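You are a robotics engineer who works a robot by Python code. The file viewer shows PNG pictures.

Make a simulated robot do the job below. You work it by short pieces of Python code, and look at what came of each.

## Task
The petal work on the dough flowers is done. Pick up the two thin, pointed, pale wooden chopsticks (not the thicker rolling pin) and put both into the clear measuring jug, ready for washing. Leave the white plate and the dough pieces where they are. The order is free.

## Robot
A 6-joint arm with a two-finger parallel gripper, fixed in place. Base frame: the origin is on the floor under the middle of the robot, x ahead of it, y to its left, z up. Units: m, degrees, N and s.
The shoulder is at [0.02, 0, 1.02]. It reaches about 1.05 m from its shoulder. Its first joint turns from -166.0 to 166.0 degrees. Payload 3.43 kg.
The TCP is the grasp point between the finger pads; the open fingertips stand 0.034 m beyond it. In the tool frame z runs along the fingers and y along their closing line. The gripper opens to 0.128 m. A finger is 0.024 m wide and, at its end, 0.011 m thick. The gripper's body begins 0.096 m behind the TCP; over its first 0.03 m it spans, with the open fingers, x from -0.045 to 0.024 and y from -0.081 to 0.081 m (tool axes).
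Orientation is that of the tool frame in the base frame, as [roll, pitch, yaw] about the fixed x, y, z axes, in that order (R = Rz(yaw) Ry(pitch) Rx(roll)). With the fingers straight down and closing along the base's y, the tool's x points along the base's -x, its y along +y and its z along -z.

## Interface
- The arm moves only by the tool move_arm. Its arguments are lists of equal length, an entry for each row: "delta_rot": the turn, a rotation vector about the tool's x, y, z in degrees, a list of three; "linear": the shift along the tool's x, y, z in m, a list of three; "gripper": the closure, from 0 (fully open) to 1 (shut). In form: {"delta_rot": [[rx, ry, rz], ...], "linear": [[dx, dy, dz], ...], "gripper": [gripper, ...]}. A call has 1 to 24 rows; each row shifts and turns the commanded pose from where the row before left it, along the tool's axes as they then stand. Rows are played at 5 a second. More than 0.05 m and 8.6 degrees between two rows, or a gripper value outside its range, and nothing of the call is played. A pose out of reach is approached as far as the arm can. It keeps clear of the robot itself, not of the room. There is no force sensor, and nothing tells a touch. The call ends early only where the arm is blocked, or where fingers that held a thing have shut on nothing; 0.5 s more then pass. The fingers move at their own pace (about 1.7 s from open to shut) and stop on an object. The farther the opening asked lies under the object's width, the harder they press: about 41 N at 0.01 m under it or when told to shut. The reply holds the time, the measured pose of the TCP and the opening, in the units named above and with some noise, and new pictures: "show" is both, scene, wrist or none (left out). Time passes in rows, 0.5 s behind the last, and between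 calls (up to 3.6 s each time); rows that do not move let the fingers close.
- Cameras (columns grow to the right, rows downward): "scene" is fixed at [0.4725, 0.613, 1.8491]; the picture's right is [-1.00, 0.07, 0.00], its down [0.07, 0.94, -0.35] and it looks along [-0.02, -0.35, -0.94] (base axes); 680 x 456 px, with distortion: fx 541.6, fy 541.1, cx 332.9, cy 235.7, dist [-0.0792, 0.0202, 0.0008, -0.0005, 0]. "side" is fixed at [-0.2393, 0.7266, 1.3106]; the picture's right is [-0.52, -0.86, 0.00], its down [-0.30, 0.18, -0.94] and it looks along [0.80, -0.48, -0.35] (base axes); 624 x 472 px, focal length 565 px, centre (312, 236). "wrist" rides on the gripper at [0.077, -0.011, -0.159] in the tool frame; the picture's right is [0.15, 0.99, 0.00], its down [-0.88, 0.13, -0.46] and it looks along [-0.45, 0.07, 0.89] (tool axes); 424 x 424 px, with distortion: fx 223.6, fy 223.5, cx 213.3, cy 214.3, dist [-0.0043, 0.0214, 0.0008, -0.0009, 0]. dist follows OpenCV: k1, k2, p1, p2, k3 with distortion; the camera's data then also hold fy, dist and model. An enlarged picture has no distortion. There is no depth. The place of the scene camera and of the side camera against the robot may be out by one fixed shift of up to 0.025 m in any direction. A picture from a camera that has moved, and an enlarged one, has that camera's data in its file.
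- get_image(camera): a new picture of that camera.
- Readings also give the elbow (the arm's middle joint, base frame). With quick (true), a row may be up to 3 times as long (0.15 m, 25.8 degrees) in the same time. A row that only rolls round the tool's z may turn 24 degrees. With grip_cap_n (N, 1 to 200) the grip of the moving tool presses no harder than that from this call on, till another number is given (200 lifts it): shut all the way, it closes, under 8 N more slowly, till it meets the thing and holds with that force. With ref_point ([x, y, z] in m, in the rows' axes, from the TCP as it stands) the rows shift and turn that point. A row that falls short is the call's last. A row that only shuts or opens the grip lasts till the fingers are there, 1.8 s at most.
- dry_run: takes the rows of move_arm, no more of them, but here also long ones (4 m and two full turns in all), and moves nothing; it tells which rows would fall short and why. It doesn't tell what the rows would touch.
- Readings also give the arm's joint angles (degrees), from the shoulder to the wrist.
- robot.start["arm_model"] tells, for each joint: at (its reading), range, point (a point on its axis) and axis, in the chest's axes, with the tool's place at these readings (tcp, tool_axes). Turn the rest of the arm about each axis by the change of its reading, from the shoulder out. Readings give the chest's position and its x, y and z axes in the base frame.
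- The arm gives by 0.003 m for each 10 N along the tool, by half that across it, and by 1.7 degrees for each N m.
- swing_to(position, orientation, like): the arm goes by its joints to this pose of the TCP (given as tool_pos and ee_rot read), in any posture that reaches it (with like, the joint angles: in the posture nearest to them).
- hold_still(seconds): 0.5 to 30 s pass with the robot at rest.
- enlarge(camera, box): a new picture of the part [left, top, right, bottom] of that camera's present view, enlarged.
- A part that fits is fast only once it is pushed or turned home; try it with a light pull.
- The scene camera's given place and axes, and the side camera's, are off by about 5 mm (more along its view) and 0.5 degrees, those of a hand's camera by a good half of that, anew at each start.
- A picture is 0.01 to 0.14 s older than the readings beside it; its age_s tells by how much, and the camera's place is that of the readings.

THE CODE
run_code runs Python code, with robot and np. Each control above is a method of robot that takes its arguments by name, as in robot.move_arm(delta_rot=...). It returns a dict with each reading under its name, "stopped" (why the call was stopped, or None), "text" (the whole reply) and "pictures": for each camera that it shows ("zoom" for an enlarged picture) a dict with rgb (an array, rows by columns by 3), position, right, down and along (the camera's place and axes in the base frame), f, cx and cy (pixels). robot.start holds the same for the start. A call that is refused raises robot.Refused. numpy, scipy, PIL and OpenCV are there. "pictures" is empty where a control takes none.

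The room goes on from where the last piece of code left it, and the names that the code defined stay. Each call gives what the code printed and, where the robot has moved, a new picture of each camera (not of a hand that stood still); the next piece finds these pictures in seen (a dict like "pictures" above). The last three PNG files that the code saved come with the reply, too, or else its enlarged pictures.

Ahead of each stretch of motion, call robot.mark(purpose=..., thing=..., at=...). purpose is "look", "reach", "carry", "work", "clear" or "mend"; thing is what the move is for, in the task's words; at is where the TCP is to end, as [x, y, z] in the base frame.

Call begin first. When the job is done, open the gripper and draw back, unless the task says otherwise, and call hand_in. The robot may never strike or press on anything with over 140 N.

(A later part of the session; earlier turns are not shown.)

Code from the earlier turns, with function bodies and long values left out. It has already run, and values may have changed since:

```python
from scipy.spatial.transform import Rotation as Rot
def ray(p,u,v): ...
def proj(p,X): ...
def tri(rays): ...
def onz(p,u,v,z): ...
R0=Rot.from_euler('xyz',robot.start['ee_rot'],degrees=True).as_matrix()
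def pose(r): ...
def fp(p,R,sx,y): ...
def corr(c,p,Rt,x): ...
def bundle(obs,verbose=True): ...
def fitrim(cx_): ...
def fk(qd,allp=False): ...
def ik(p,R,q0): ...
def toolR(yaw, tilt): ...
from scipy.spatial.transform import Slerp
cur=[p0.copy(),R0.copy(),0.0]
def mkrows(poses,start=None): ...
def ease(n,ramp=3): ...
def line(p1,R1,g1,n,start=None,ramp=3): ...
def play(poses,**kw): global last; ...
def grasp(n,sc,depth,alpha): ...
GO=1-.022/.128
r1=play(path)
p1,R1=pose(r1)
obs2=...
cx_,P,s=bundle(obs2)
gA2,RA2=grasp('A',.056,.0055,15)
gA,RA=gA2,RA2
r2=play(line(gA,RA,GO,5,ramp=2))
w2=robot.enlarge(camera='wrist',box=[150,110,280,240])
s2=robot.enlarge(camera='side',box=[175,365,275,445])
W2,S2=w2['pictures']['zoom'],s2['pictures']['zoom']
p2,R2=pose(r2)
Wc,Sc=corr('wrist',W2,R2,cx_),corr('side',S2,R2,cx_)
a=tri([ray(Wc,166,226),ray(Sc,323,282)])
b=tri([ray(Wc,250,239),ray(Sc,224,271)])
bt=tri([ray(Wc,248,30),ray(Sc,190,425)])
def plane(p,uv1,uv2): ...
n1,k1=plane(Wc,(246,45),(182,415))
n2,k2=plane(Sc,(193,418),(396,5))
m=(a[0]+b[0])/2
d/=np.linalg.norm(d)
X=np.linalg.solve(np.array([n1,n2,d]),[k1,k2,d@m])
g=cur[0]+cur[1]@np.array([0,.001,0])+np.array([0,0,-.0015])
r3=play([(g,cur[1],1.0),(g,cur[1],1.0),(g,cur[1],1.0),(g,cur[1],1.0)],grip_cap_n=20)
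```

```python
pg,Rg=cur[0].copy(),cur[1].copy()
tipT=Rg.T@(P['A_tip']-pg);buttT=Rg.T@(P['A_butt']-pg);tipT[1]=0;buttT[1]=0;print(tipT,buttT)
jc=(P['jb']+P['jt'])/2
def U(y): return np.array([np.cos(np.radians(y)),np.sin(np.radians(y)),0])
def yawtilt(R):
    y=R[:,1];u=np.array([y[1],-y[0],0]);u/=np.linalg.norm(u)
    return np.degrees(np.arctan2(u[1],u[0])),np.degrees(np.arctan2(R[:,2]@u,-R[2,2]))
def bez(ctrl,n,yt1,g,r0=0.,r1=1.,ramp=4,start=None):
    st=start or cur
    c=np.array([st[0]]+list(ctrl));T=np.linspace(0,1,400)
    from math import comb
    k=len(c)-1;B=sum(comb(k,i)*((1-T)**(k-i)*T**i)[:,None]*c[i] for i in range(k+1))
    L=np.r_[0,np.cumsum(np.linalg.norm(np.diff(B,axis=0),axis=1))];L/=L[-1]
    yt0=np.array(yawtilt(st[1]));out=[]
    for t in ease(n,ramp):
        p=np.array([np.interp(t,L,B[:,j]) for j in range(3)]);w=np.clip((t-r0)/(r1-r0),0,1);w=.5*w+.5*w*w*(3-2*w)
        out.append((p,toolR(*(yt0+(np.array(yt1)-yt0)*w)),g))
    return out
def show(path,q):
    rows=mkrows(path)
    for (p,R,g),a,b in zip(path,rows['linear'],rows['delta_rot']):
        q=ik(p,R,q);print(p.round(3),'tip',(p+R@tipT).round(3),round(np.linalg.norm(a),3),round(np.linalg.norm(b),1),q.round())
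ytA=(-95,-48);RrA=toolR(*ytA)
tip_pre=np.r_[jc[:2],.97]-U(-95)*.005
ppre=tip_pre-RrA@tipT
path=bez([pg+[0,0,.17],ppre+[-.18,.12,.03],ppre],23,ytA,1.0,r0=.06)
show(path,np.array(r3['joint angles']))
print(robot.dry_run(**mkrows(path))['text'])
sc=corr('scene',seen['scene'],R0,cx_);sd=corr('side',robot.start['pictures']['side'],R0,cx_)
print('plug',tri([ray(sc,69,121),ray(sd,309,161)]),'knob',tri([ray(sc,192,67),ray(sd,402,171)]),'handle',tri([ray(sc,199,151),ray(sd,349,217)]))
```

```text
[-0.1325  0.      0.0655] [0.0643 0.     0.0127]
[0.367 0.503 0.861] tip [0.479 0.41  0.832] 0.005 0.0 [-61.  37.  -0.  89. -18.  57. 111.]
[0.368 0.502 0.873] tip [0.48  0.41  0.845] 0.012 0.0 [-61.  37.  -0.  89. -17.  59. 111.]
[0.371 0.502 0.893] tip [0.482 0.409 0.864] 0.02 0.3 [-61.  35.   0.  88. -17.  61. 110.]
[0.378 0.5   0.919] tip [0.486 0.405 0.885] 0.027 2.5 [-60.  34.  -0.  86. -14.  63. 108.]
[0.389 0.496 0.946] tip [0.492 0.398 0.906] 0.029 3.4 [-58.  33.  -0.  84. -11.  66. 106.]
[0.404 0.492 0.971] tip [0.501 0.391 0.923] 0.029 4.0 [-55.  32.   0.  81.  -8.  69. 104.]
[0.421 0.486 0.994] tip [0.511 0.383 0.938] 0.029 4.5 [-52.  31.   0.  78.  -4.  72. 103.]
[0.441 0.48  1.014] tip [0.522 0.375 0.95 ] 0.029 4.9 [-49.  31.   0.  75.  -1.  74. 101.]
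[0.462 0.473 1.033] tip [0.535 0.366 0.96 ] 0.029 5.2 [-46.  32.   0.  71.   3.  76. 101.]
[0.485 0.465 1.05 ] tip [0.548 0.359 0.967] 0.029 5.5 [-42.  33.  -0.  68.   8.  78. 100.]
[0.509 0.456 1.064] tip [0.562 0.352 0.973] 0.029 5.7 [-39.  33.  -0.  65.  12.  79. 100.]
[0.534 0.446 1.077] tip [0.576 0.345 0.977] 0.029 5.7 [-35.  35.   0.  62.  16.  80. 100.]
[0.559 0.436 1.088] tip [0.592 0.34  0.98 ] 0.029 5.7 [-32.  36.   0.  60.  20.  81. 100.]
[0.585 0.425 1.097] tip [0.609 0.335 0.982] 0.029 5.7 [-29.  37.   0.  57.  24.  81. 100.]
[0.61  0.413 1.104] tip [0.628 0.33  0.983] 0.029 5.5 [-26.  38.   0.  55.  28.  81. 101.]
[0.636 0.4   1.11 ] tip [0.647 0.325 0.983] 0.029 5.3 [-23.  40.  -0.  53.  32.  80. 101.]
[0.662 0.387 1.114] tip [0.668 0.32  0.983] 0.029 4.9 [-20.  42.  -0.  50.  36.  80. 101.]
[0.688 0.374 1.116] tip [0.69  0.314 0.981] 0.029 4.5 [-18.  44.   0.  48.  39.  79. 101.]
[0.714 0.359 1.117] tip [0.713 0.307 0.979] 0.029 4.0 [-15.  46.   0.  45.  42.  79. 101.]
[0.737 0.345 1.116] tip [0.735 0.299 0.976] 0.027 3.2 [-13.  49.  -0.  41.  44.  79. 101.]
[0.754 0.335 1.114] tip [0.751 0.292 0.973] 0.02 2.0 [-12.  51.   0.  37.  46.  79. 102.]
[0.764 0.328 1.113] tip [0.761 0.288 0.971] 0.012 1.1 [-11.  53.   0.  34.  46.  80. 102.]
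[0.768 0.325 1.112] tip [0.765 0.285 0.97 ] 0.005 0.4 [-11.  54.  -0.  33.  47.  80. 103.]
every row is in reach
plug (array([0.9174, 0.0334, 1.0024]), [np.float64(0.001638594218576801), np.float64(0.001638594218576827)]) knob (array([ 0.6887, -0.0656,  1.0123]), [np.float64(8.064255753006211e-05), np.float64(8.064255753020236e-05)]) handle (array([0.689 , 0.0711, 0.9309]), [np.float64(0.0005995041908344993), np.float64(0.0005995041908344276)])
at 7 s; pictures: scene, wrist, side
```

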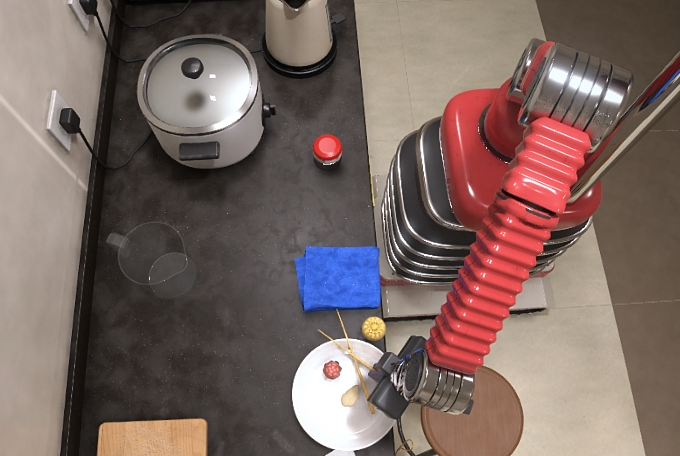

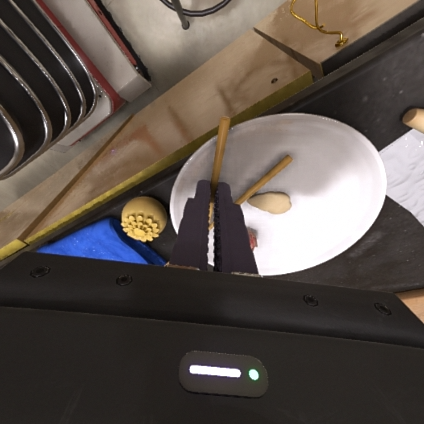

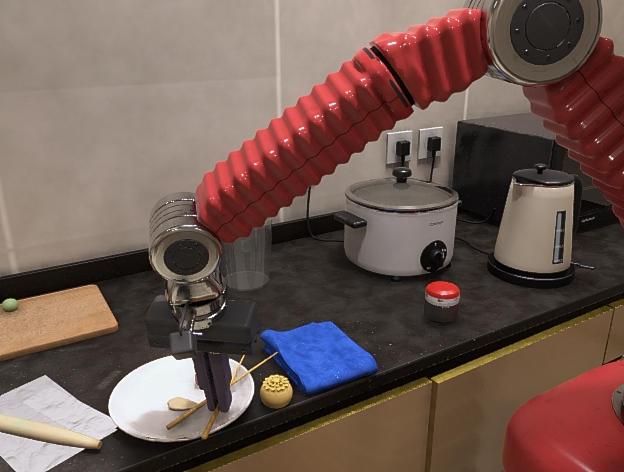

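```python
tip_fin=np.r_[jc[:2],.806]+U(-95)*.035
robot.mark(purpose='carry',thing='upper chopstick',at=(tip_fin-RrA@tipT).tolist())
r4=play(path)
w4=robot.enlarge(camera='wrist',box=[130,100,300,270])
s4=robot.enlarge(camera='side',box=[140,70,340,300])
c4=robot.enlarge(camera='scene',box=[50,190,230,320])
W4,S4,C4=[z['pictures']['zoom'] for z in (w4,s4,c4)]
p4,R4=pose(r4)
for T in(tipT,buttT):
    X=p4+R4@T;print(X,proj(corr('wrist',W4,R4,cx_),X),proj(corr('side',S4,R4,cx_),X),proj(corr('scene',C4,R4,cx_),X))
```

```text
stopped None pos [0.7676 0.3253 1.1137] err [-0.0008 -0.      0.0014] [-0.2772 -0.0991 -0.2014] open 0.0002 q [-10.9, 53.5, 0.0, 33.7, 46.3, 80.0, 102.6]
[0.7649 0.2851 0.9715] [169.5567 445.1959] [312.9151 277.7522] [367.0666 213.4032]
[0.772  0.3777 1.1528] [238.6162  49.2531] [204.3403  98.1749] [184.7074 288.5617]
at 12 s; pictures: scene, wrist, side, 028_zoom.png, 029_zoom.png, 030_zoom.png
```

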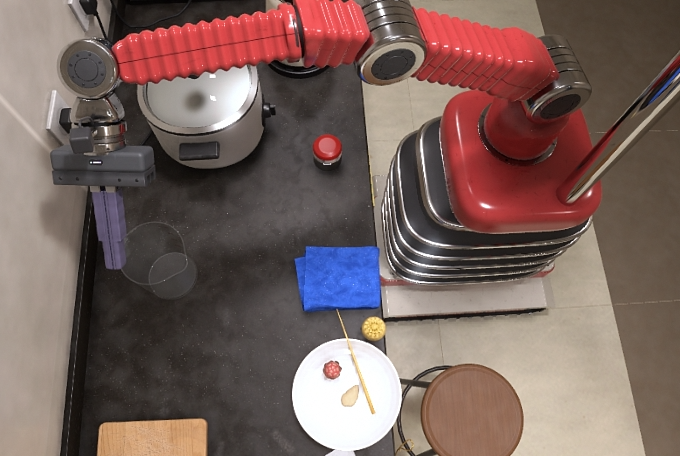

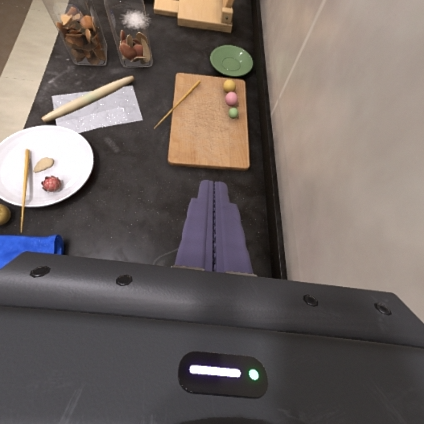

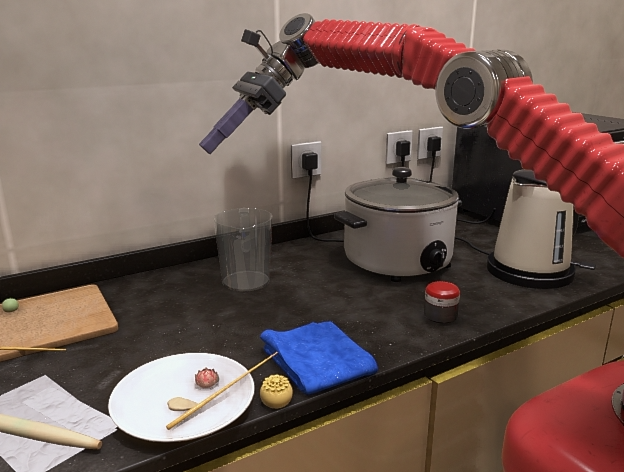

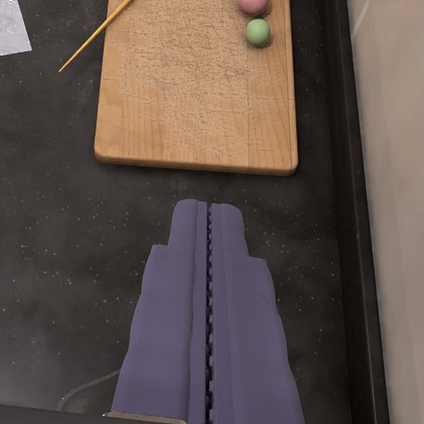

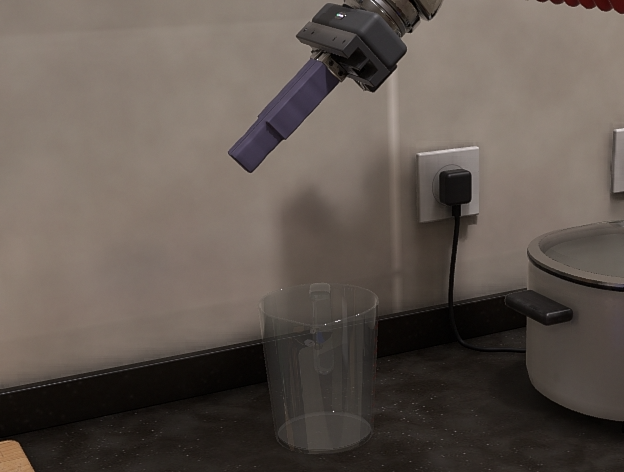

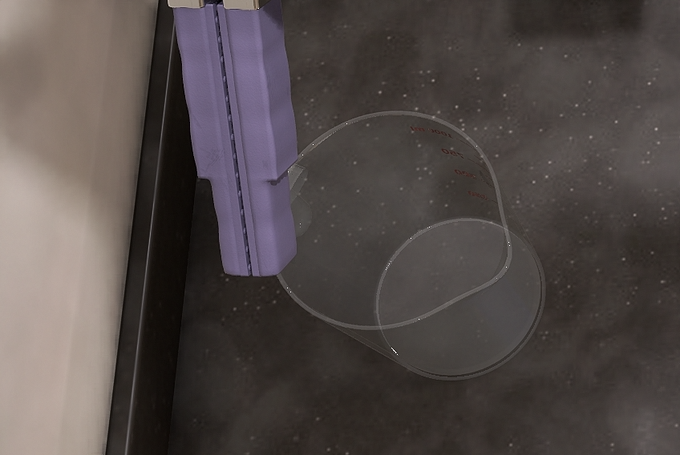

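```python
print(r4['text'])
w5=robot.enlarge(camera='wrist',box=[140,65,220,145])
s5=robot.enlarge(camera='side',box=[0,275,130,375])
w5b=robot.enlarge(camera='wrist',box=[0,20,270,240])
W5,S5,W5b=[z['pictures']['zoom'] for z in (w5,s5,w5b)]
```

```text
time_s: 12.1
tool_pos: [0.7676, 0.3253, 1.1137]
ee_rot: [179.5, -47.9, 85.3]
opening: 0.0002
joint angles: [-10.9, 53.5, 0.0, 33.7, 46.3, 80.0, 102.6]
elbow: [0.357, 0.0645, 1.2242]
joints allow a turn about the tool's z of: [70.0, -270.0]
chest position: [-0.0001, -0.0002, 1.0183]
chest axes: [[1.0, 0.0, -0.0005], [0.0, 1.0, 0.0], [0.0005, 0.0, 1.0]]
at 12 s; pictures: 032_zoom.png, 033_zoom.png, 034_zoom.png
```

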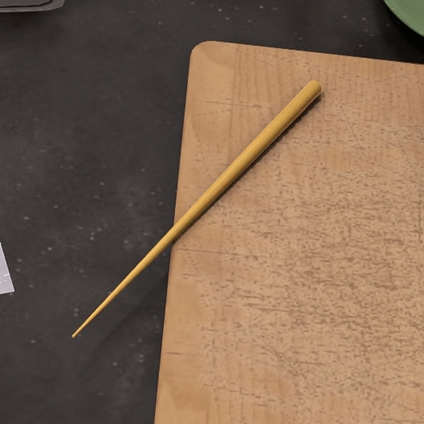

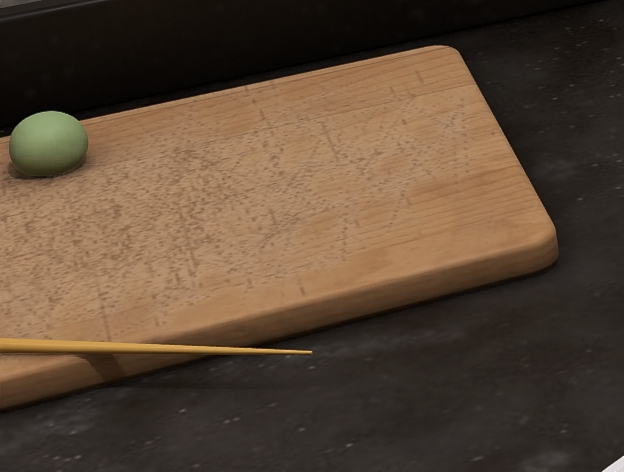

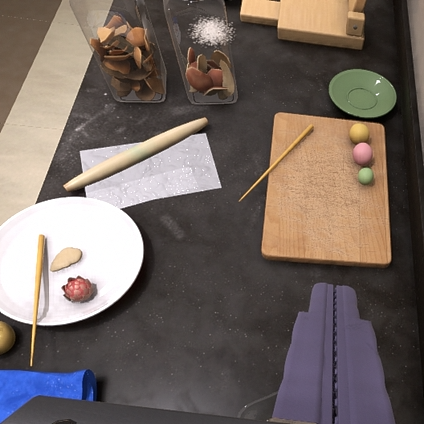

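```python
obs3=obs2+[('wrist',W5,R4,'C_tip',(72,337),2),('side',S5,R4,'C_tip',(312.5,352.5),1.5),
('wrist',W5b,R4,'B_tip',(31.5,365),1.5),('wrist',W5b,R4,'B_butt',(42,236),1.5),('wrist',W5b,R4,'green',(365,175.5),1),('side',S5,R4,'green',(49,144),2)]
cx_,P,s=bundle(obs3)
print(s.fun[21:].reshape(-1,2).round(1).tolist()[-6:])
Wc,Sc=corr('wrist',W5,R4,cx_),corr('side',S5,R4,cx_)
n1,k1=plane(Wc,(72,337),(316,86));n2,k2=plane(Sc,(312.5,352.5),(0,345))
d=np.cross(n1,n2);d/=np.linalg.norm(d);print(d)
for z in(.815,.82,.825):
    b=onz(Wc,316,86,z);print(b,np.linalg.norm(b-P['C_tip']))
Wb=corr('wrist',W5b,R4,cx_)
for n,uv,z in[('b1',(263,258),.818),('b2',(391,263),.818),('b3',(276,113),.818),('pin1',(66,187),.812),('pin2',(207,122),.812),('paper',(221,188),.8),('paper2',(87,207),.8),('jar',(212,100),.8),('yellow',(359,132),.83),('pink',(362,153),.83)]:
    print(n,onz(Wb,*uv,z))
```

```text
[[-0.006  -0.0102  0.0019]
 [-0.0013  0.0002 -0.0003]
 [-0.0037  0.0043  0.0095]
 [ 0.0007 -0.0013  0.0006]
 [ 0.003  -0.0048  0.0047]
 [-0.0031  0.0021  0.0024]
 [ 0.0014  0.0018  0.0017]]
rms 0.5148472377141255 max 1.5437827131196886
A_butt [0.321  0.5392 0.8264] [0.0008 0.0006 0.0012]
A_tip [0.4784 0.4092 0.8266] [0.0008 0.0006 0.0009]
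B_butt [0.3836 0.5684 0.8095] [0.0008 0.0006 0.0011]
B_tip [0.4395 0.3734 0.8322] [0.0007 0.0006 0.0009]
C_tip [0.6493 0.654  0.8155] [0.0011 0.0008 0.001 ]
green [0.8485 0.7198 0.8254] [0.002  0.0013 0.0015]
jb [0.7654 0.2801 0.8017] [0.0023 0.0018 0.0028]
jt [0.765  0.2794 0.9435] [0.0022 0.0017 0.0024]
pink_top [0.4546 0.4856 0.8258] [0.0034 0.002  0.0036]
yellow_top [0.3715 0.4115 0.8358] [0.0009 0.0008 0.0012]
[[0.3, -0.5], [0.3, 0.2], [-0.7, 0.6], [-0.2, -0.1], [0.0, -0.0], [0.0, 0.0]]
[-0.5304 -0.8476 -0.0184]
[0.7576 0.8318 0.815 ] 0.208172834751003
[0.7575 0.8256 0.82  ] 0.2029003702519563
[0.7575 0.8193 0.825 ] 0.19780921493445888
b1 [0.6947 0.5523 0.818 ]
b2 [0.887  0.5595 0.818 ]
b3 [0.6936 0.8497 0.818 ]
pin1 [0.3949 0.6552 0.812 ]
pin2 [0.5786 0.8179 0.812 ]
paper [0.615  0.6901 0.8   ]
paper2 [0.4241 0.6314 0.8   ]
jar [0.5756 0.8876 0.8   ]
yellow [0.8389 0.8109 0.83  ]
pink [0.8433 0.7633 0.83  ]
at 12 s; pictures: none, as the robot has not moved
```

```python
P['C_butt']=onz(Wc,316,86,.8195)
Ct,Cb=P['C_tip'].copy(),P['C_butt'].copy()
def graspC(sc,zc,alpha):
    d=(Cb-Ct)/np.linalg.norm(Cb-Ct);yaw=np.degrees(np.arctan2(d[1],d[0]))-180
    R=toolR(yaw,-alpha);c=Ct+d*sc;c[2]=zc
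    return c-R@np.array([-.012,0,.034]),R
sh=np.array([.02,0,1.02])
def wd(p,R): return np.linalg.norm(p-R[:,2]*.251-sh)
for al in(50,55,60,65):
    g,R=graspC(.04,.803,al);bT=R.T@(Cb-g);dT=R.T@(Cb-Ct);dT/=np.linalg.norm(dT)
    print(al,g,ik(g,R,np.array([-40,60,0,60,70,30,90.])).round(),ik(g+[0,0,.04],R,np.array([-40,60,0,60,70,30,90.])).round())
    best=[]
    for psi in range(-180,180,10):
        D=U(psi)*np.sin(np.radians(25))+np.array([0,0,-np.cos(np.radians(25))])
        M=Rot.align_vectors([D],[R@dT])[0].as_matrix()@R
        for ph in range(-180,180,5):
            Rr=Rot.from_rotvec(D*np.radians(ph)).as_matrix()@M
            pf=np.r_[jc[:2],.808]+U(psi)*.033-Rr@bT;pp=np.r_[jc[:2],.965]-U(20)*.01-Rr@bT
            if max(wd(pf,Rr),wd(pp,Rr))<.782: best.append((round(np.degrees(Rot.from_matrix(Rr@R.T).magnitude())),psi,ph,Rr[:,2].round(2)))
    best.sort(key=lambda t:t[0]);print(best[:4])
sd0=corr('side',seen['side'],R4,cx_)
s6=robot.enlarge(camera='side',box=[0,345,130,445]);w6=robot.enlarge(camera='wrist',box=[105,95,185,175])
```

```text
50 [0.6608 0.6723 0.834 ] [-43.  63.   0.  57.  46.  15. 125.] [-43.  60.   0.  57.  39.  18. 133.]
[(76, 50, -40, array([ 0.29, -0.38, -0.88])), (76, 60, -40, array([ 0.28, -0.33, -0.9 ])), (77, 40, -40, array([ 0.29, -0.43, -0.86])), (79, 30, -40, array([ 0.28, -0.48, -0.83]))]
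55 [0.6594 0.6701 0.8323] [-43.  62.   0.  62.  82.  12.  89.] [-43.  59.   0.  62.  69.  13. 103.]
[(74, 50, -35, array([ 0.25, -0.3 , -0.92])), (75, 40, -35, array([ 0.25, -0.34, -0.9 ])), (76, 50, -40, array([ 0.3 , -0.3 , -0.91])), (76, 60, -40, array([ 0.28, -0.25, -0.93]))]
60 [0.6581 0.668  0.8304] [-43.  62.   0.  66. 118.  15.  54.] [-43.  58.   0.  67. 108.  14.  64.]
[(72, 50, -30, array([ 0.21, -0.21, -0.95])), (73, 40, -30, array([ 0.23, -0.26, -0.94])), (74, 50, -35, array([ 0.26, -0.21, -0.94])), (74, 60, -35, array([ 0.23, -0.17, -0.96]))]
65 [0.6569 0.666  0.8282] [-43.  62.   0.  69. 137.  21.  34.] [-43.  59.   0.  70. 132.  19.  40.]
[(70, 40, -20, array([ 0.18, -0.15, -0.97])), (70, 50, -25, array([ 0.19, -0.12, -0.97])), (71, 40, -25, array([ 0.21, -0.16, -0.96])), (72, 30, -20, array([ 0.19, -0.2 , -0.96]))]
at 12 s; pictures: 035_zoom.png, 036_zoom.png
```

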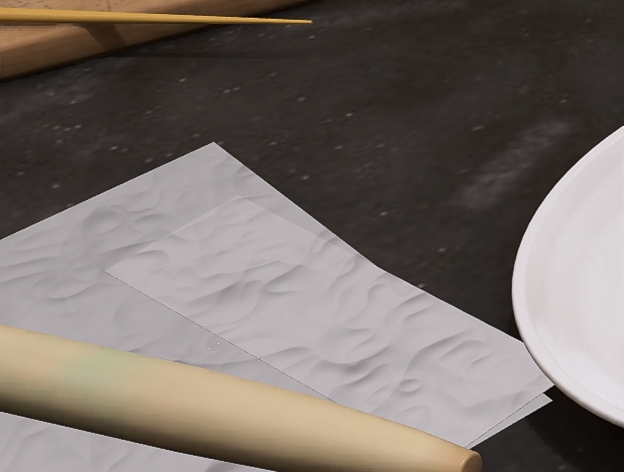

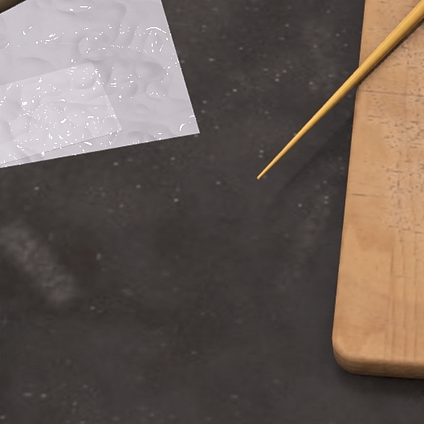

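```python
S6,W6=corr('side',s6['pictures']['zoom'],R4,cx_),corr('wrist',w6['pictures']['zoom'],R4,cx_)
print('paper',tri([ray(S6,214,142),ray(W6,199,133)]),'tip',tri([ray(S6,312.5,21),ray(W6,257.5,178.5)]))
print('edge',onz(W6,357,90,.812),onz(W6,333,335,.812))
gC,RC=graspC(.04,.803,48)
preC=gC+np.array([0,0,.04])-U(57.8)*.01
GO2=1-.017/.128
path=bez([np.array([.69,.54,1.06]),preC+np.array([0,-.02,.07]),preC],14,yawtilt(RC),GO2,r0=0,r1=.9,ramp=3)
def jugclear(p,R):
    pts_=[p+R@np.array([x,y,z]) for x in(-.045,.024) for y in np.linspace(-.09,.09,9) for z in(-.096,-.13,-.17)]+[p+R@np.array([x,y,z]) for x in(-.06,0,.06) for y in(-.06,0,.06) for z in(-.2,-.25,-.3)]+[p+R@np.array([-.012,y,z]) for y in(-.025,.025) for z in np.linspace(-.096,.034,6)]
    a=np.array(pts_);r=np.maximum(np.linalg.norm(a[:,:2]-jc[:2],axis=1)-.075,0);h=np.maximum(a[:,2]-.946,0);return np.hypot(r,h).min()
qq=np.array(r4['joint angles'])
rows=mkrows(path)
for (p,R,g),a in zip(path,rows['linear']):
    qq=ik(p,R,qq);print(p,round(np.linalg.norm(a),3),round(jugclear(p,R),3),qq.round())
print(robot.dry_run(**rows)['text'])
```

```text
paper (array([0.6154, 0.6918, 0.7997]), [np.float64(0.0004642958944269263), np.float64(0.00046429589442718627)]) tip (array([0.6495, 0.6537, 0.8156]), [np.float64(0.0004240503130642247), np.float64(0.00042405031306424747)])
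edge [0.6906 0.7153 0.812 ] [0.6905 0.5729 0.812 ]
[0.7654 0.3337 1.1102] 0.009 0.133 [-11.  53.   0.  35.  47.  79. 103.]
[0.758  0.3539 1.1048] 0.022 0.128 [-13.  51.  -0.  40.  46.  75. 103.]
[0.7465 0.3857 1.0951] 0.035 0.125 [-16.  48.   0.  46.  46.  69. 103.]
[0.7339 0.4206 1.0826] 0.039 0.13 [-19.  46.   0.  52.  46.  62. 105.]
[0.7217 0.4549 1.0682] 0.039 0.142 [-23.  45.   0.  56.  46.  56. 108.]
[0.71   0.4884 1.0517] 0.039 0.137 [-26.  44.   0.  59.  46.  49. 111.]
[0.6987 0.5209 1.0331] 0.039 0.125 [-29.  45.   0.  62.  45.  43. 114.]
[0.6881 0.5522 1.0122] 0.039 0.121 [-33.  45.   0.  63.  43.  37. 119.]
[0.6783 0.5819 0.9887] 0.039 0.126 [-36.  47.   0.  64.  41.  31. 124.]
[0.6696 0.6095 0.9624] 0.039 0.136 [-39.  50.  -0.  63.  38.  27. 130.]
[0.6624 0.6342 0.933 ] 0.039 0.145 [-41.  53.  -0.  62.  35.  23. 135.]
[0.6578 0.6529 0.9035] 0.035 0.153 [-43.  56.   0.  60.  34.  21. 137.]
[0.6563 0.6619 0.8833] 0.022 0.158 [-43.  58.  -0.  58.  34.  19. 137.]
[0.6561 0.6648 0.8747] 0.009 0.16 [-43.  59.   0.  58.  35.  19. 137.]
every row is in reach
at 12 s; pictures: scene, wrist, side
```

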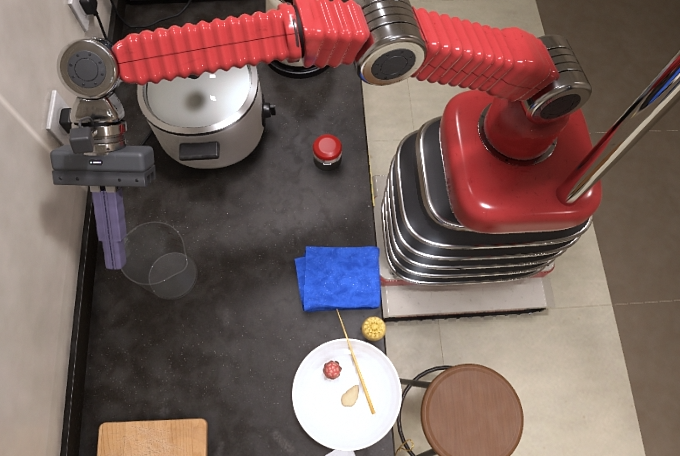

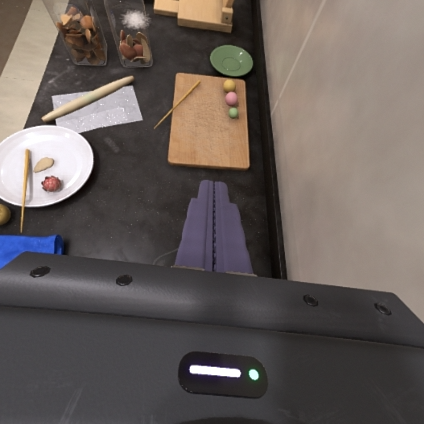

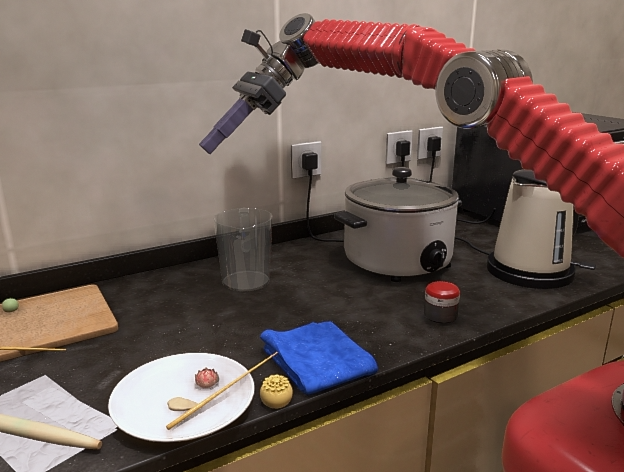

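```python
robot.mark(purpose='mend',thing='fallen chopstick',at=gC.tolist())
r7=play(path,grip_cap_n=7)
w7=robot.enlarge(camera='wrist',box=[130,70,310,250])
s7=robot.enlarge(camera='side',box=[0,295,110,380])
W7,S7=[z['pictures']['zoom'] for z in (w7,s7)]
p7,R7=pose(r7)
for X in(Ct,Cb,fp(p7,R7,-1,.0085),fp(p7,R7,-1,-.0085),fp(p7,R7,1,.0085),fp(p7,R7,1,-.0085)):
    print(X,proj(corr('wrist',W7,R7,cx_),X),proj(corr('side',S7,R7,cx_),X))
```

```text
stopped None pos [0.6555 0.6639 0.8774] err [-0.0006 -0.0009  0.0027] [-0.0916  0.2001  0.1718] open 0.0175 q [-43.3, 58.6, 0.0, 58.4, 35.2, 19.1, 136.6]
[0.6493 0.654  0.8155] [175.095  409.5673] [368.1721 303.968 ]
[0.7575 0.8262 0.8195] [215.7102  54.9865] [-314.0916  286.1979]
[0.6721 0.6743 0.8462] [209.7029 321.9801] [265.3418 197.3234]
[0.6577 0.6834 0.8462] [167.0465 316.2481] [237.9541 227.1991]
[0.6803 0.6873 0.8633] [219.2554 267.1688] [203.6312 145.301 ]
[0.666  0.6963 0.8633] [174.4035 260.8434] [174.9831 174.4432]
at 15 s; pictures: scene, wrist, side, 040_zoom.png, 041_zoom.png
```

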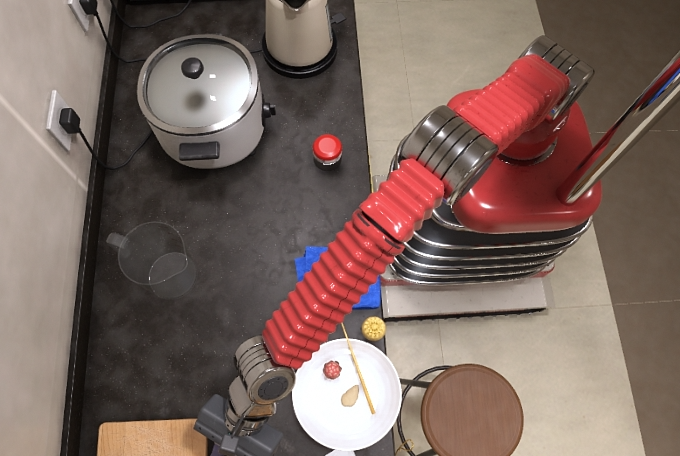

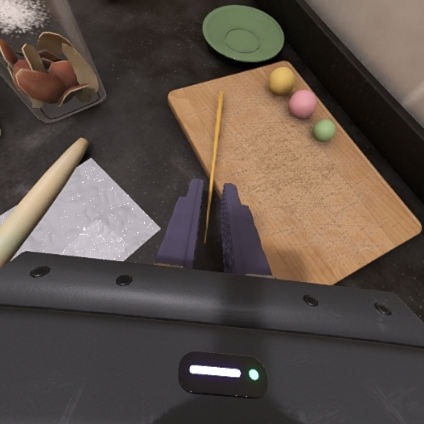

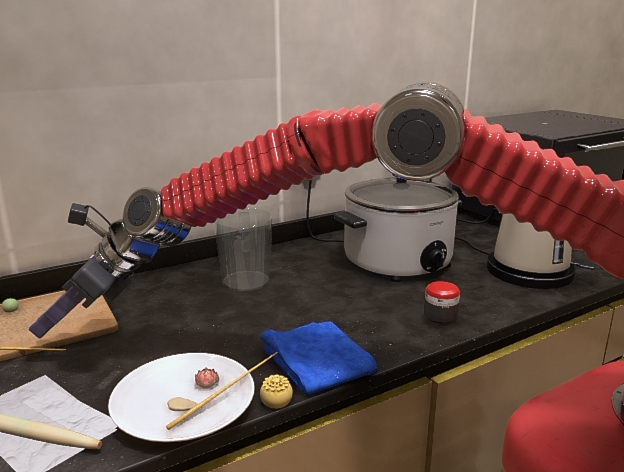

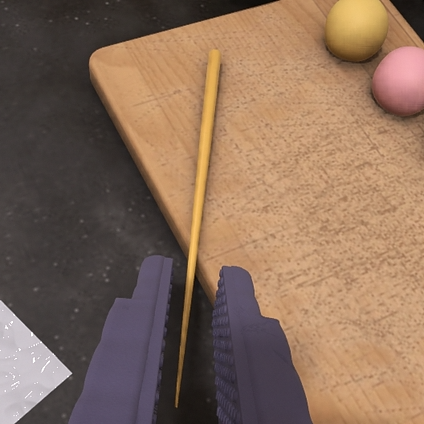

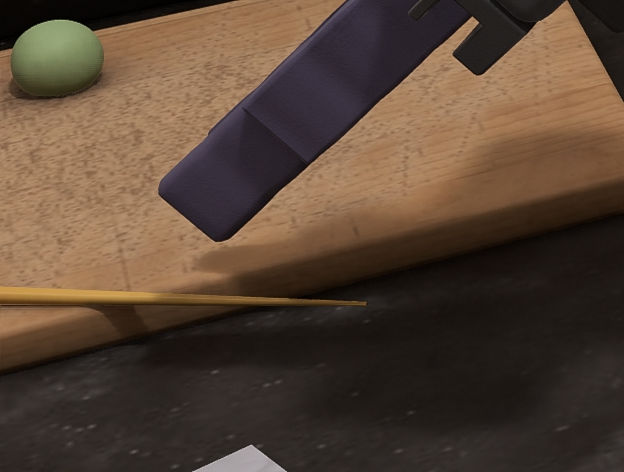

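```python
obs4=obs3+[('wrist',W7,R7,'C_tip',(177,407),1.5),('wrist',W7,R7,'C_butt',(214,52),1.5),('wrist',W5,R4,'C_butt',(316,86),2.5),
('wrist',W7,R7,'paper',(71,375),1.5),('side',S7,R7,'paper',(251,445),2),('wrist',w6['pictures']['zoom'],R4,'paper',(199,133),2),
('side',S7,R7,fp(p7,R7,-1,-.0195),(219,243),3),('side',S7,R7,fp(p7,R7,1,-.0195),(157,190),3),
('wrist',W7,R7,fp(p7,R7,1,-.0087),(173,258),2),('wrist',W7,R7,fp(p7,R7,1,.0087),(221,266),2)]
cx_,P,s=bundle(obs4)
print(s.fun[21:].reshape(-1,2).round(1).tolist()[-10:])
Wc=corr('wrist',W7,R7,cx_);Sc=corr('side',S7,R7,cx_);W6=corr('wrist',w6['pictures']['zoom'],R4,cx_)
for z in(.798,.801):print([onz(Wc,*uv,z) for uv in[(95,92),(155,203),(211,302)]],[onz(Sc,*uv,z) for uv in[(0,369),(620,212)]])
print('edge',onz(W6,357,90,.812),onz(W6,333,335,.812))
Ct,Cb=P['C_tip'].copy(),P['C_butt'].copy()
for sc in(.034,.038,.042):
    g,R=graspC(sc,.802,48)
    print(sc,[ (g+R@np.array([x,.0195,.034])).round(4) for x in(-.012,0.0,.003,.006)])
```

```text
[[-0.0062 -0.0104  0.0017]
 [-0.0015  0.0005 -0.0004]
 [-0.0038  0.004   0.0102]
 [ 0.0008 -0.0017  0.0006]
 [ 0.0022 -0.0044  0.0061]
 [-0.0034  0.0019  0.0024]
 [ 0.0004  0.0024  0.0025]]
rms 0.5264475465210744 max 1.7226471911252494
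A_butt [0.3212 0.539  0.8262] [0.0008 0.0005 0.0012]
A_tip [0.4784 0.4092 0.8265] [0.0008 0.0005 0.0009]
B_butt [0.3837 0.5684 0.8092] [0.0008 0.0005 0.001 ]
B_tip [0.4396 0.3734 0.8322] [0.0007 0.0005 0.0008]
C_butt [0.7584 0.8292 0.8181] [0.0015 0.0026 0.0025]
C_tip [0.6501 0.6544 0.8148] [0.0006 0.0005 0.0008]
green [0.8491 0.7204 0.8244] [0.0018 0.0009 0.0013]
jb [0.7656 0.2804 0.8016] [0.0023 0.0016 0.0027]
jt [0.7652 0.2798 0.9434] [0.0022 0.0015 0.0023]
paper [0.6155 0.6923 0.7992] [0.0006 0.0005 0.0008]
pink_top [0.4546 0.4856 0.8256] [0.0034 0.002  0.0036]
yellow_top [0.3716 0.4115 0.8358] [0.0009 0.0008 0.0012]
[[-0.4, 0.7], [-0.0, 0.4], [0.2, -0.5], [-0.0, -0.5], [0.5, 0.2], [0.0, -0.3], [0.5, 0.6], [-0.1, 0.5], [0.5, 1.1], [-0.5, 0.3]]
[array([0.6916, 0.8454, 0.798 ]), array([0.6914, 0.7631, 0.798 ]), array([0.6924, 0.6989, 0.798 ])] [array([0.6978, 0.7511, 0.798 ]), array([0.6963, 0.5741, 0.798 ])]
[array([0.6906, 0.8424, 0.801 ]), array([0.6904, 0.7612, 0.801 ]), array([0.6914, 0.6978, 0.801 ])] [array([0.6923, 0.7508, 0.801 ]), array([0.6908, 0.5749, 0.801 ])]
edge [0.6911 0.7155 0.812 ] [0.6908 0.573  0.812 ]
0.034 [array([0.6845, 0.673 , 0.802 ]), array([0.6888, 0.6798, 0.8109]), array([0.6898, 0.6815, 0.8131]), array([0.6909, 0.6833, 0.8154])]
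0.038 [array([0.6867, 0.6764, 0.802 ]), array([0.6909, 0.6832, 0.8109]), array([0.6919, 0.6849, 0.8131]), array([0.693 , 0.6867, 0.8154])]
0.042 [array([0.6888, 0.6798, 0.802 ]), array([0.693 , 0.6866, 0.8109]), array([0.694 , 0.6883, 0.8131]), array([0.6951, 0.69  , 0.8154])]
at 15 s; pictures: none, as the robot has not moved
```

```python
cur[0]=cur[0]+np.array([-.0006,-.001,.0024])   # standing offset between my bookkeeping and the readings
gC,RC=graspC(.037,.8025,48);gC=gC-RC[:,1]*.0005
GO3=1-.0135/.128
robot.mark(purpose='mend',thing='fallen chopstick',at=gC.tolist())
r8=play(line(gC,RC,GO3,6,ramp=2))
w8=robot.enlarge(camera='wrist',box=[160,140,270,250])
s8=robot.enlarge(camera='side',box=[0,305,100,380])
```

```text
stopped None pos [0.6611 0.6723 0.8342] err [0.0011 0.0009 0.    ] [ 0.0112  0.3003 -0.1887] open 0.0134 q [-43.5, 63.6, 0.0, 55.1, 38.6, 17.6, 132.5]
at 17 s; pictures: scene, wrist, side, 044_zoom.png, 045_zoom.png
```

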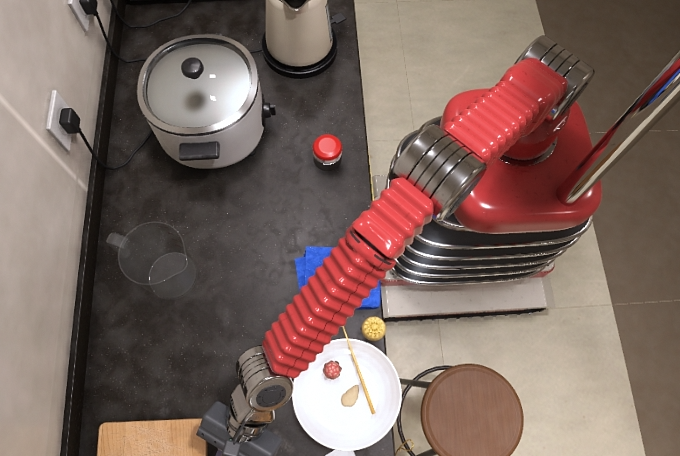

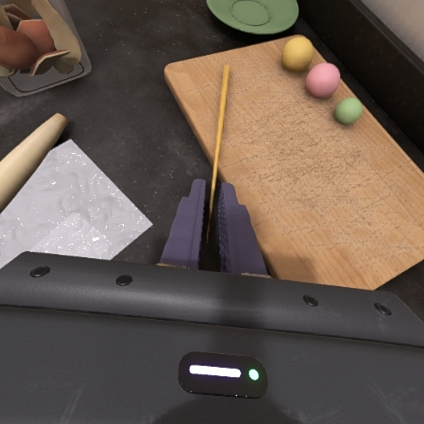

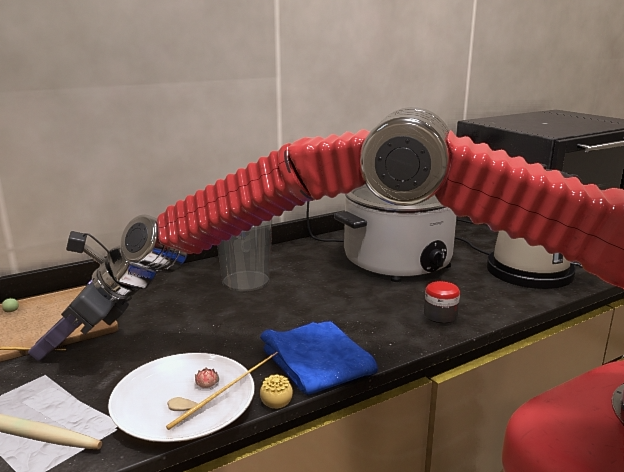

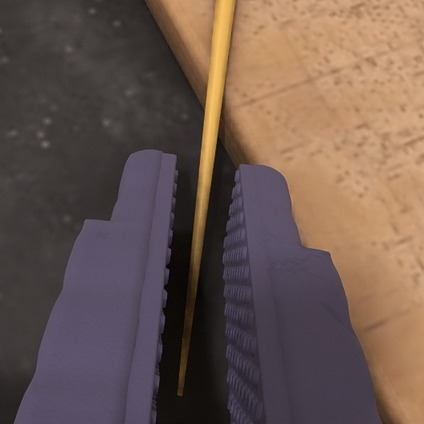

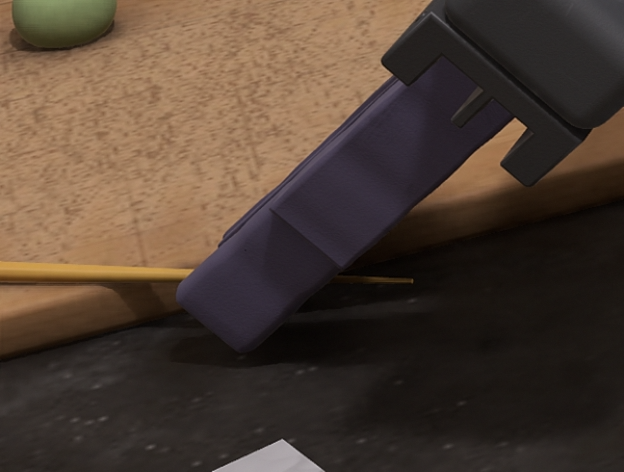

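```python
r9=play([(cur[0],cur[1],1.0)]*2,grip_cap_n=7)
print(r9['time_s'])
w9=robot.enlarge(camera='wrist',box=[120,55,320,255])
s9=robot.enlarge(camera='side',box=[0,305,100,380])
```

```text
stopped None pos [0.6612 0.6718 0.8341] err [ 0.0012  0.0004 -0.0001] [-0.163   0.5003 -0.1209] open 0.0019 q [-43.4, 63.6, 0.0, 55.2, 39.4, 17.5, 131.8]
18.5
at 19 s; pictures: scene, wrist, side, 048_zoom.png, 049_zoom.png
```

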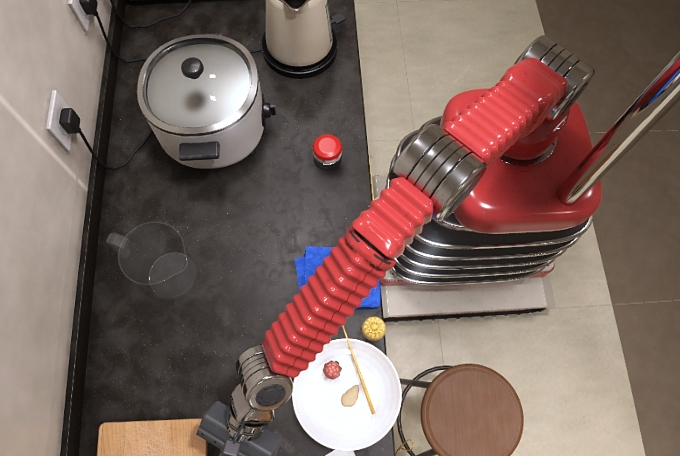

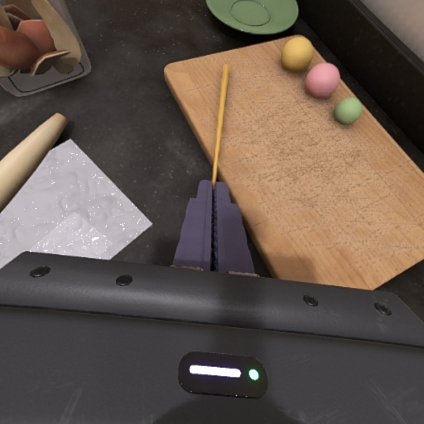

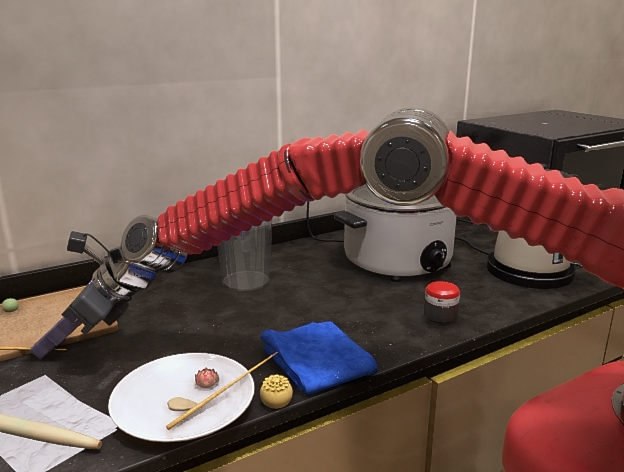

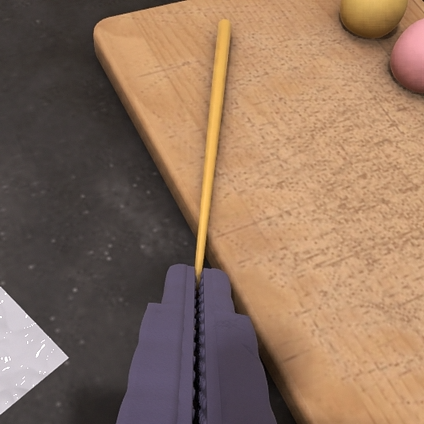

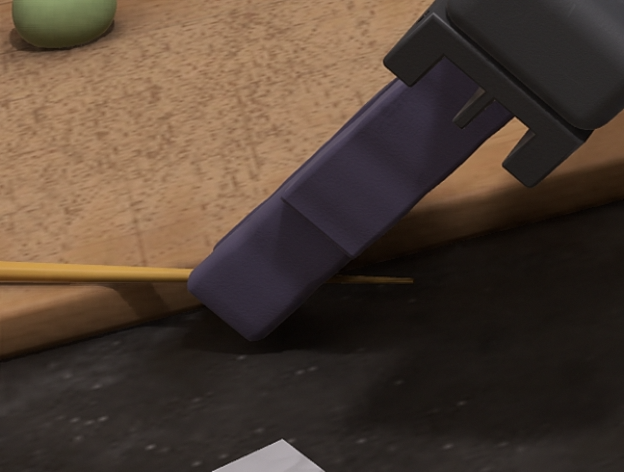

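```python
pg,Rg=cur[0].copy(),cur[1].copy()
tipT=Rg.T@(Ct-pg);buttT=Rg.T@(Cb-pg);tipT[1]=0;buttT[1]=0;print(tipT,buttT)
robot.mark(purpose='mend',thing='fallen chopstick',at=[.735,.26,.975])
r10=play(bez([pg+[0,0,.025],pg+[0,-.012,.045]],5,yawtilt(Rg),1.0,ramp=2))
w10=robot.enlarge(camera='wrist',box=[120,55,320,255])
s10=robot.enlarge(camera='side',box=[0,285,100,360])
```

```text
[-0.0276  0.     -0.0017] [0.1125 0.     0.1489]
stopped None pos [0.6607 0.6601 0.8795] err [0.0007 0.0007 0.0003] [-0.0888  0.3005 -0.1884] open 0.0019 q [-42.7, 58.6, 0.0, 58.2, 36.5, 19.5, 134.4]
at 20 s; pictures: scene, wrist, side, 052_zoom.png, 053_zoom.png
```

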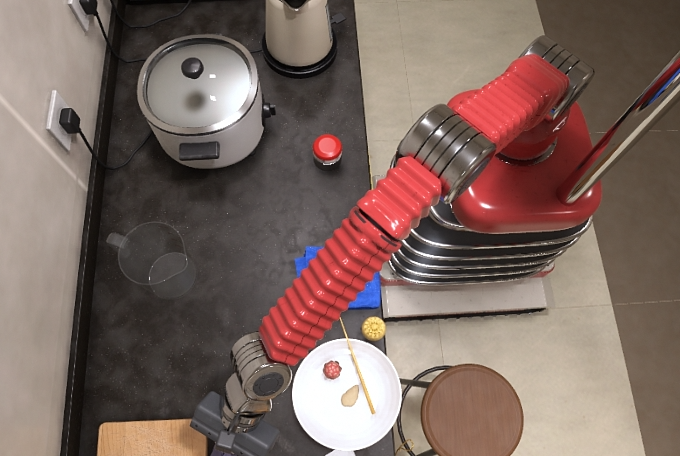

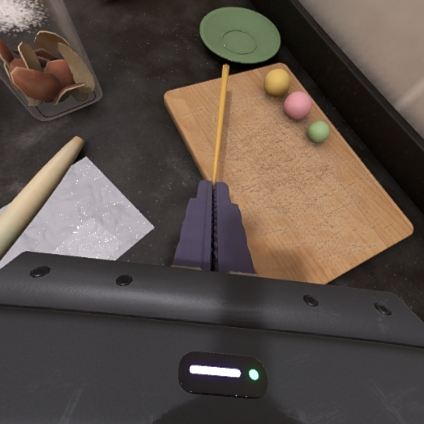

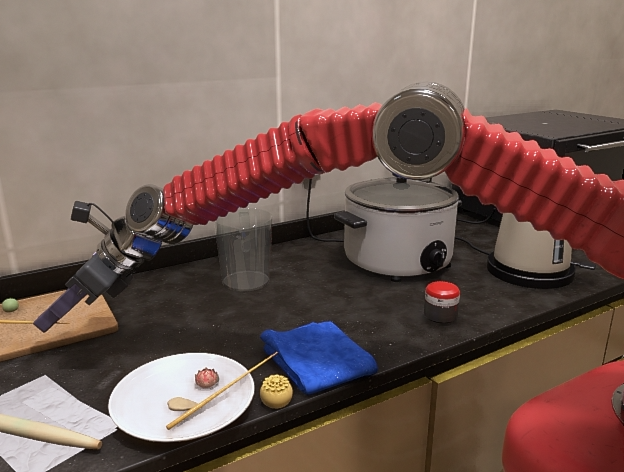

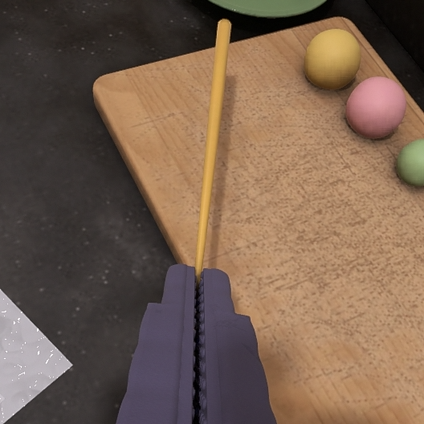

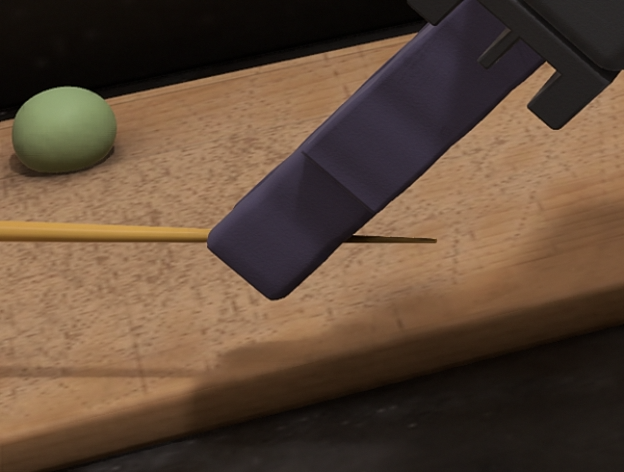

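```python
dT=(buttT-tipT)/np.linalg.norm(buttT-tipT)
def relR(psi,lean,ph):
    D=U(psi)*np.sin(np.radians(lean))+np.array([0,0,-np.cos(np.radians(lean))])
    return Rot.from_rotvec(D*np.radians(ph)).as_matrix()@Rot.align_vectors([D],[Rg@dT])[0].as_matrix()@Rg
def bezR(ctrl,n,R1,g,r0=0.,r1=1.,ramp=4,start=None):
    st=start or cur
    b=bez(ctrl,n,(0,0),g,ramp=ramp,start=st);sl=Slerp([0,1],Rot.from_matrix([st[1],R1]));out=[]
    for (p,_,_),t in zip(b,ease(n,ramp)):
        w=np.clip((t-r0)/(r1-r0),0,1);w=.5*w+.5*w*w*(3-2*w);out.append((p,sl(min(w,1)).as_matrix(),g))
    return out
def rimclear(p,R,half):
    a=np.array([p+R@np.array([x,y*(half+(.011 if z>-.004 else .017)),z]) for x in(-.012,.012) for y in(-1,0,1) for z in np.linspace(-.096,.034,27)])
    return np.hypot(np.linalg.norm(a[:,:2]-jc[:2],axis=1)-.057,np.maximum(a[:,2]-.944,0)).min()
jc=(P['jb']+P['jt'])/2
psi=45
RrC=relR(psi,25,-52)
pfC=np.r_[jc[:2],.807]+U(psi)*.034-RrC@buttT
ppC=np.r_[jc[:2],.965]-U(20)*.008-RrC@buttT
print(RrC[:,2],pfC,ppC,wd(pfC,RrC),wd(ppC,RrC),rimclear(pfC,RrC,.001),rimclear(pfC,RrC,.012))
path=bezR([cur[0]+[-.01,-.10,.14],ppC+[-.04,.13,.01],ppC],20,RrC,1.0,r0=.0,r1=1)
qq=np.array(r10['joint angles']);rows=mkrows(path)
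for (p,R,g),a,b in zip(path,rows['linear'],rows['delta_rot']):
    qq=ik(p,R,qq);print(p,'butt',p+R@buttT,round(np.linalg.norm(a),3),round(np.linalg.norm(b),1),round(jugclear(p,R),3),qq.round())
print(ik(pfC,RrC,qq))
print(robot.dry_run(**mkrows(path+[(pfC,RrC,1.0)]))['text'])
```

```text
[ 0.4217 -0.4156 -0.8059] [0.7283 0.2664 0.9792] [0.6967 0.2396 1.1372] 0.7255604896522865 0.7391027682444471 0.00989716072760213 0.006081970666182839
[0.6597 0.6562 0.8836] butt [0.7573 0.8144 0.8664] 0.005 0.5 0.152 [-43.  58.  -0.  58.  35.  20. 136.]
[0.659  0.6483 0.8942] butt [0.7557 0.8066 0.8739] 0.013 1.2 0.149 [-42.  57.   0.  59.  32.  21. 138.]
[0.6581 0.6352 0.9108] butt [0.7531 0.7937 0.8847] 0.021 2.2 0.148 [-42.  54.  -0.  61.  28.  24. 140.]
[0.657  0.6163 0.9327] butt [0.7494 0.7746 0.8974] 0.029 3.7 0.149 [-41.  51.   0.  61.  21.  28. 144.]
[0.6563 0.595  0.9556] butt [0.7454 0.752  0.9086] 0.031 4.6 0.148 [-41.  49.   0.  61.  15.  33. 146.]
[0.6559 0.5726 0.9775] butt [0.7415 0.7272 0.9175] 0.031 5.2 0.153 [-40.  47.   0.  60.  10.  39. 147.]
[0.656  0.5494 0.9984] butt [0.7379 0.6999 0.9247] 0.031 5.6 0.166 [-40.  45.  -0.  58.   5.  45. 148.]
[0.6565 0.5253 1.0184] butt [0.7347 0.6701 0.9305] 0.031 5.9 0.179 [-39.  44.   0.  56.   1.  52. 147.]
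[0.6573 0.5004 1.0374] butt [0.732  0.6377 0.9354] 0.031 6.2 0.161 [-39.  44.  -0.  54.  -3.  58. 145.]
[0.6587 0.4748 1.0553] butt [0.7301 0.6028 0.9399] 0.031 6.3 0.147 [-39.  43.   0.  51.  -7.  64. 143.]
[0.6606 0.4484 1.0721] butt [0.7291 0.5657 0.9442] 0.031 6.3 0.139 [-38.  43.  -0.  49. -11.  70. 140.]
[0.663  0.4213 1.0876] butt [0.7292 0.5269 0.9486] 0.031 6.2 0.137 [-38.  43.  -0.  48. -15.  74. 137.]
[0.666  0.3935 1.1016] butt [0.7303 0.4866 0.9532] 0.031 5.9 0.137 [-37.  42.  -0.  47. -19.  78. 133.]
[0.6698 0.365  1.1139] butt [0.7327 0.4455 0.9577] 0.031 5.6 0.139 [-37.  41.  -0.  48. -23.  80. 130.]
[0.6744 0.3358 1.1241] butt [0.7364 0.4041 0.9619] 0.031 5.2 0.145 [-36.  40.  -0.  49. -27.  81. 126.]
[0.68  0.306 1.132] butt [0.7415 0.363  0.9652] 0.031 4.6 0.153 [-35.  38.  -0.  52. -30.  82. 124.]
[0.6862 0.2781 1.1365] butt [0.7474 0.3259 0.9668] 0.029 3.7 0.159 [-33.  37.  -0.  54. -33.  81. 121.]
[0.6915 0.2577 1.1378] butt [0.7526 0.2997 0.9665] 0.021 2.2 0.161 [-32.  36.  -0.  56. -34.  80. 120.]
[0.6951 0.2449 1.1376] butt [0.7563 0.2838 0.9656] 0.013 1.2 0.163 [-31.  36.   0.  57. -35.  79. 119.]
[0.6967 0.2396 1.1372] butt [0.7579 0.2774 0.965 ] 0.005 0.5 0.163 [-31.  35.  -0.  58. -36.  79. 119.]
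[-31.6104  45.797   -0.      62.4087 -38.5578  67.2943 128.4848]
every row is in reach
at 20 s; pictures: scene, wrist, side
```

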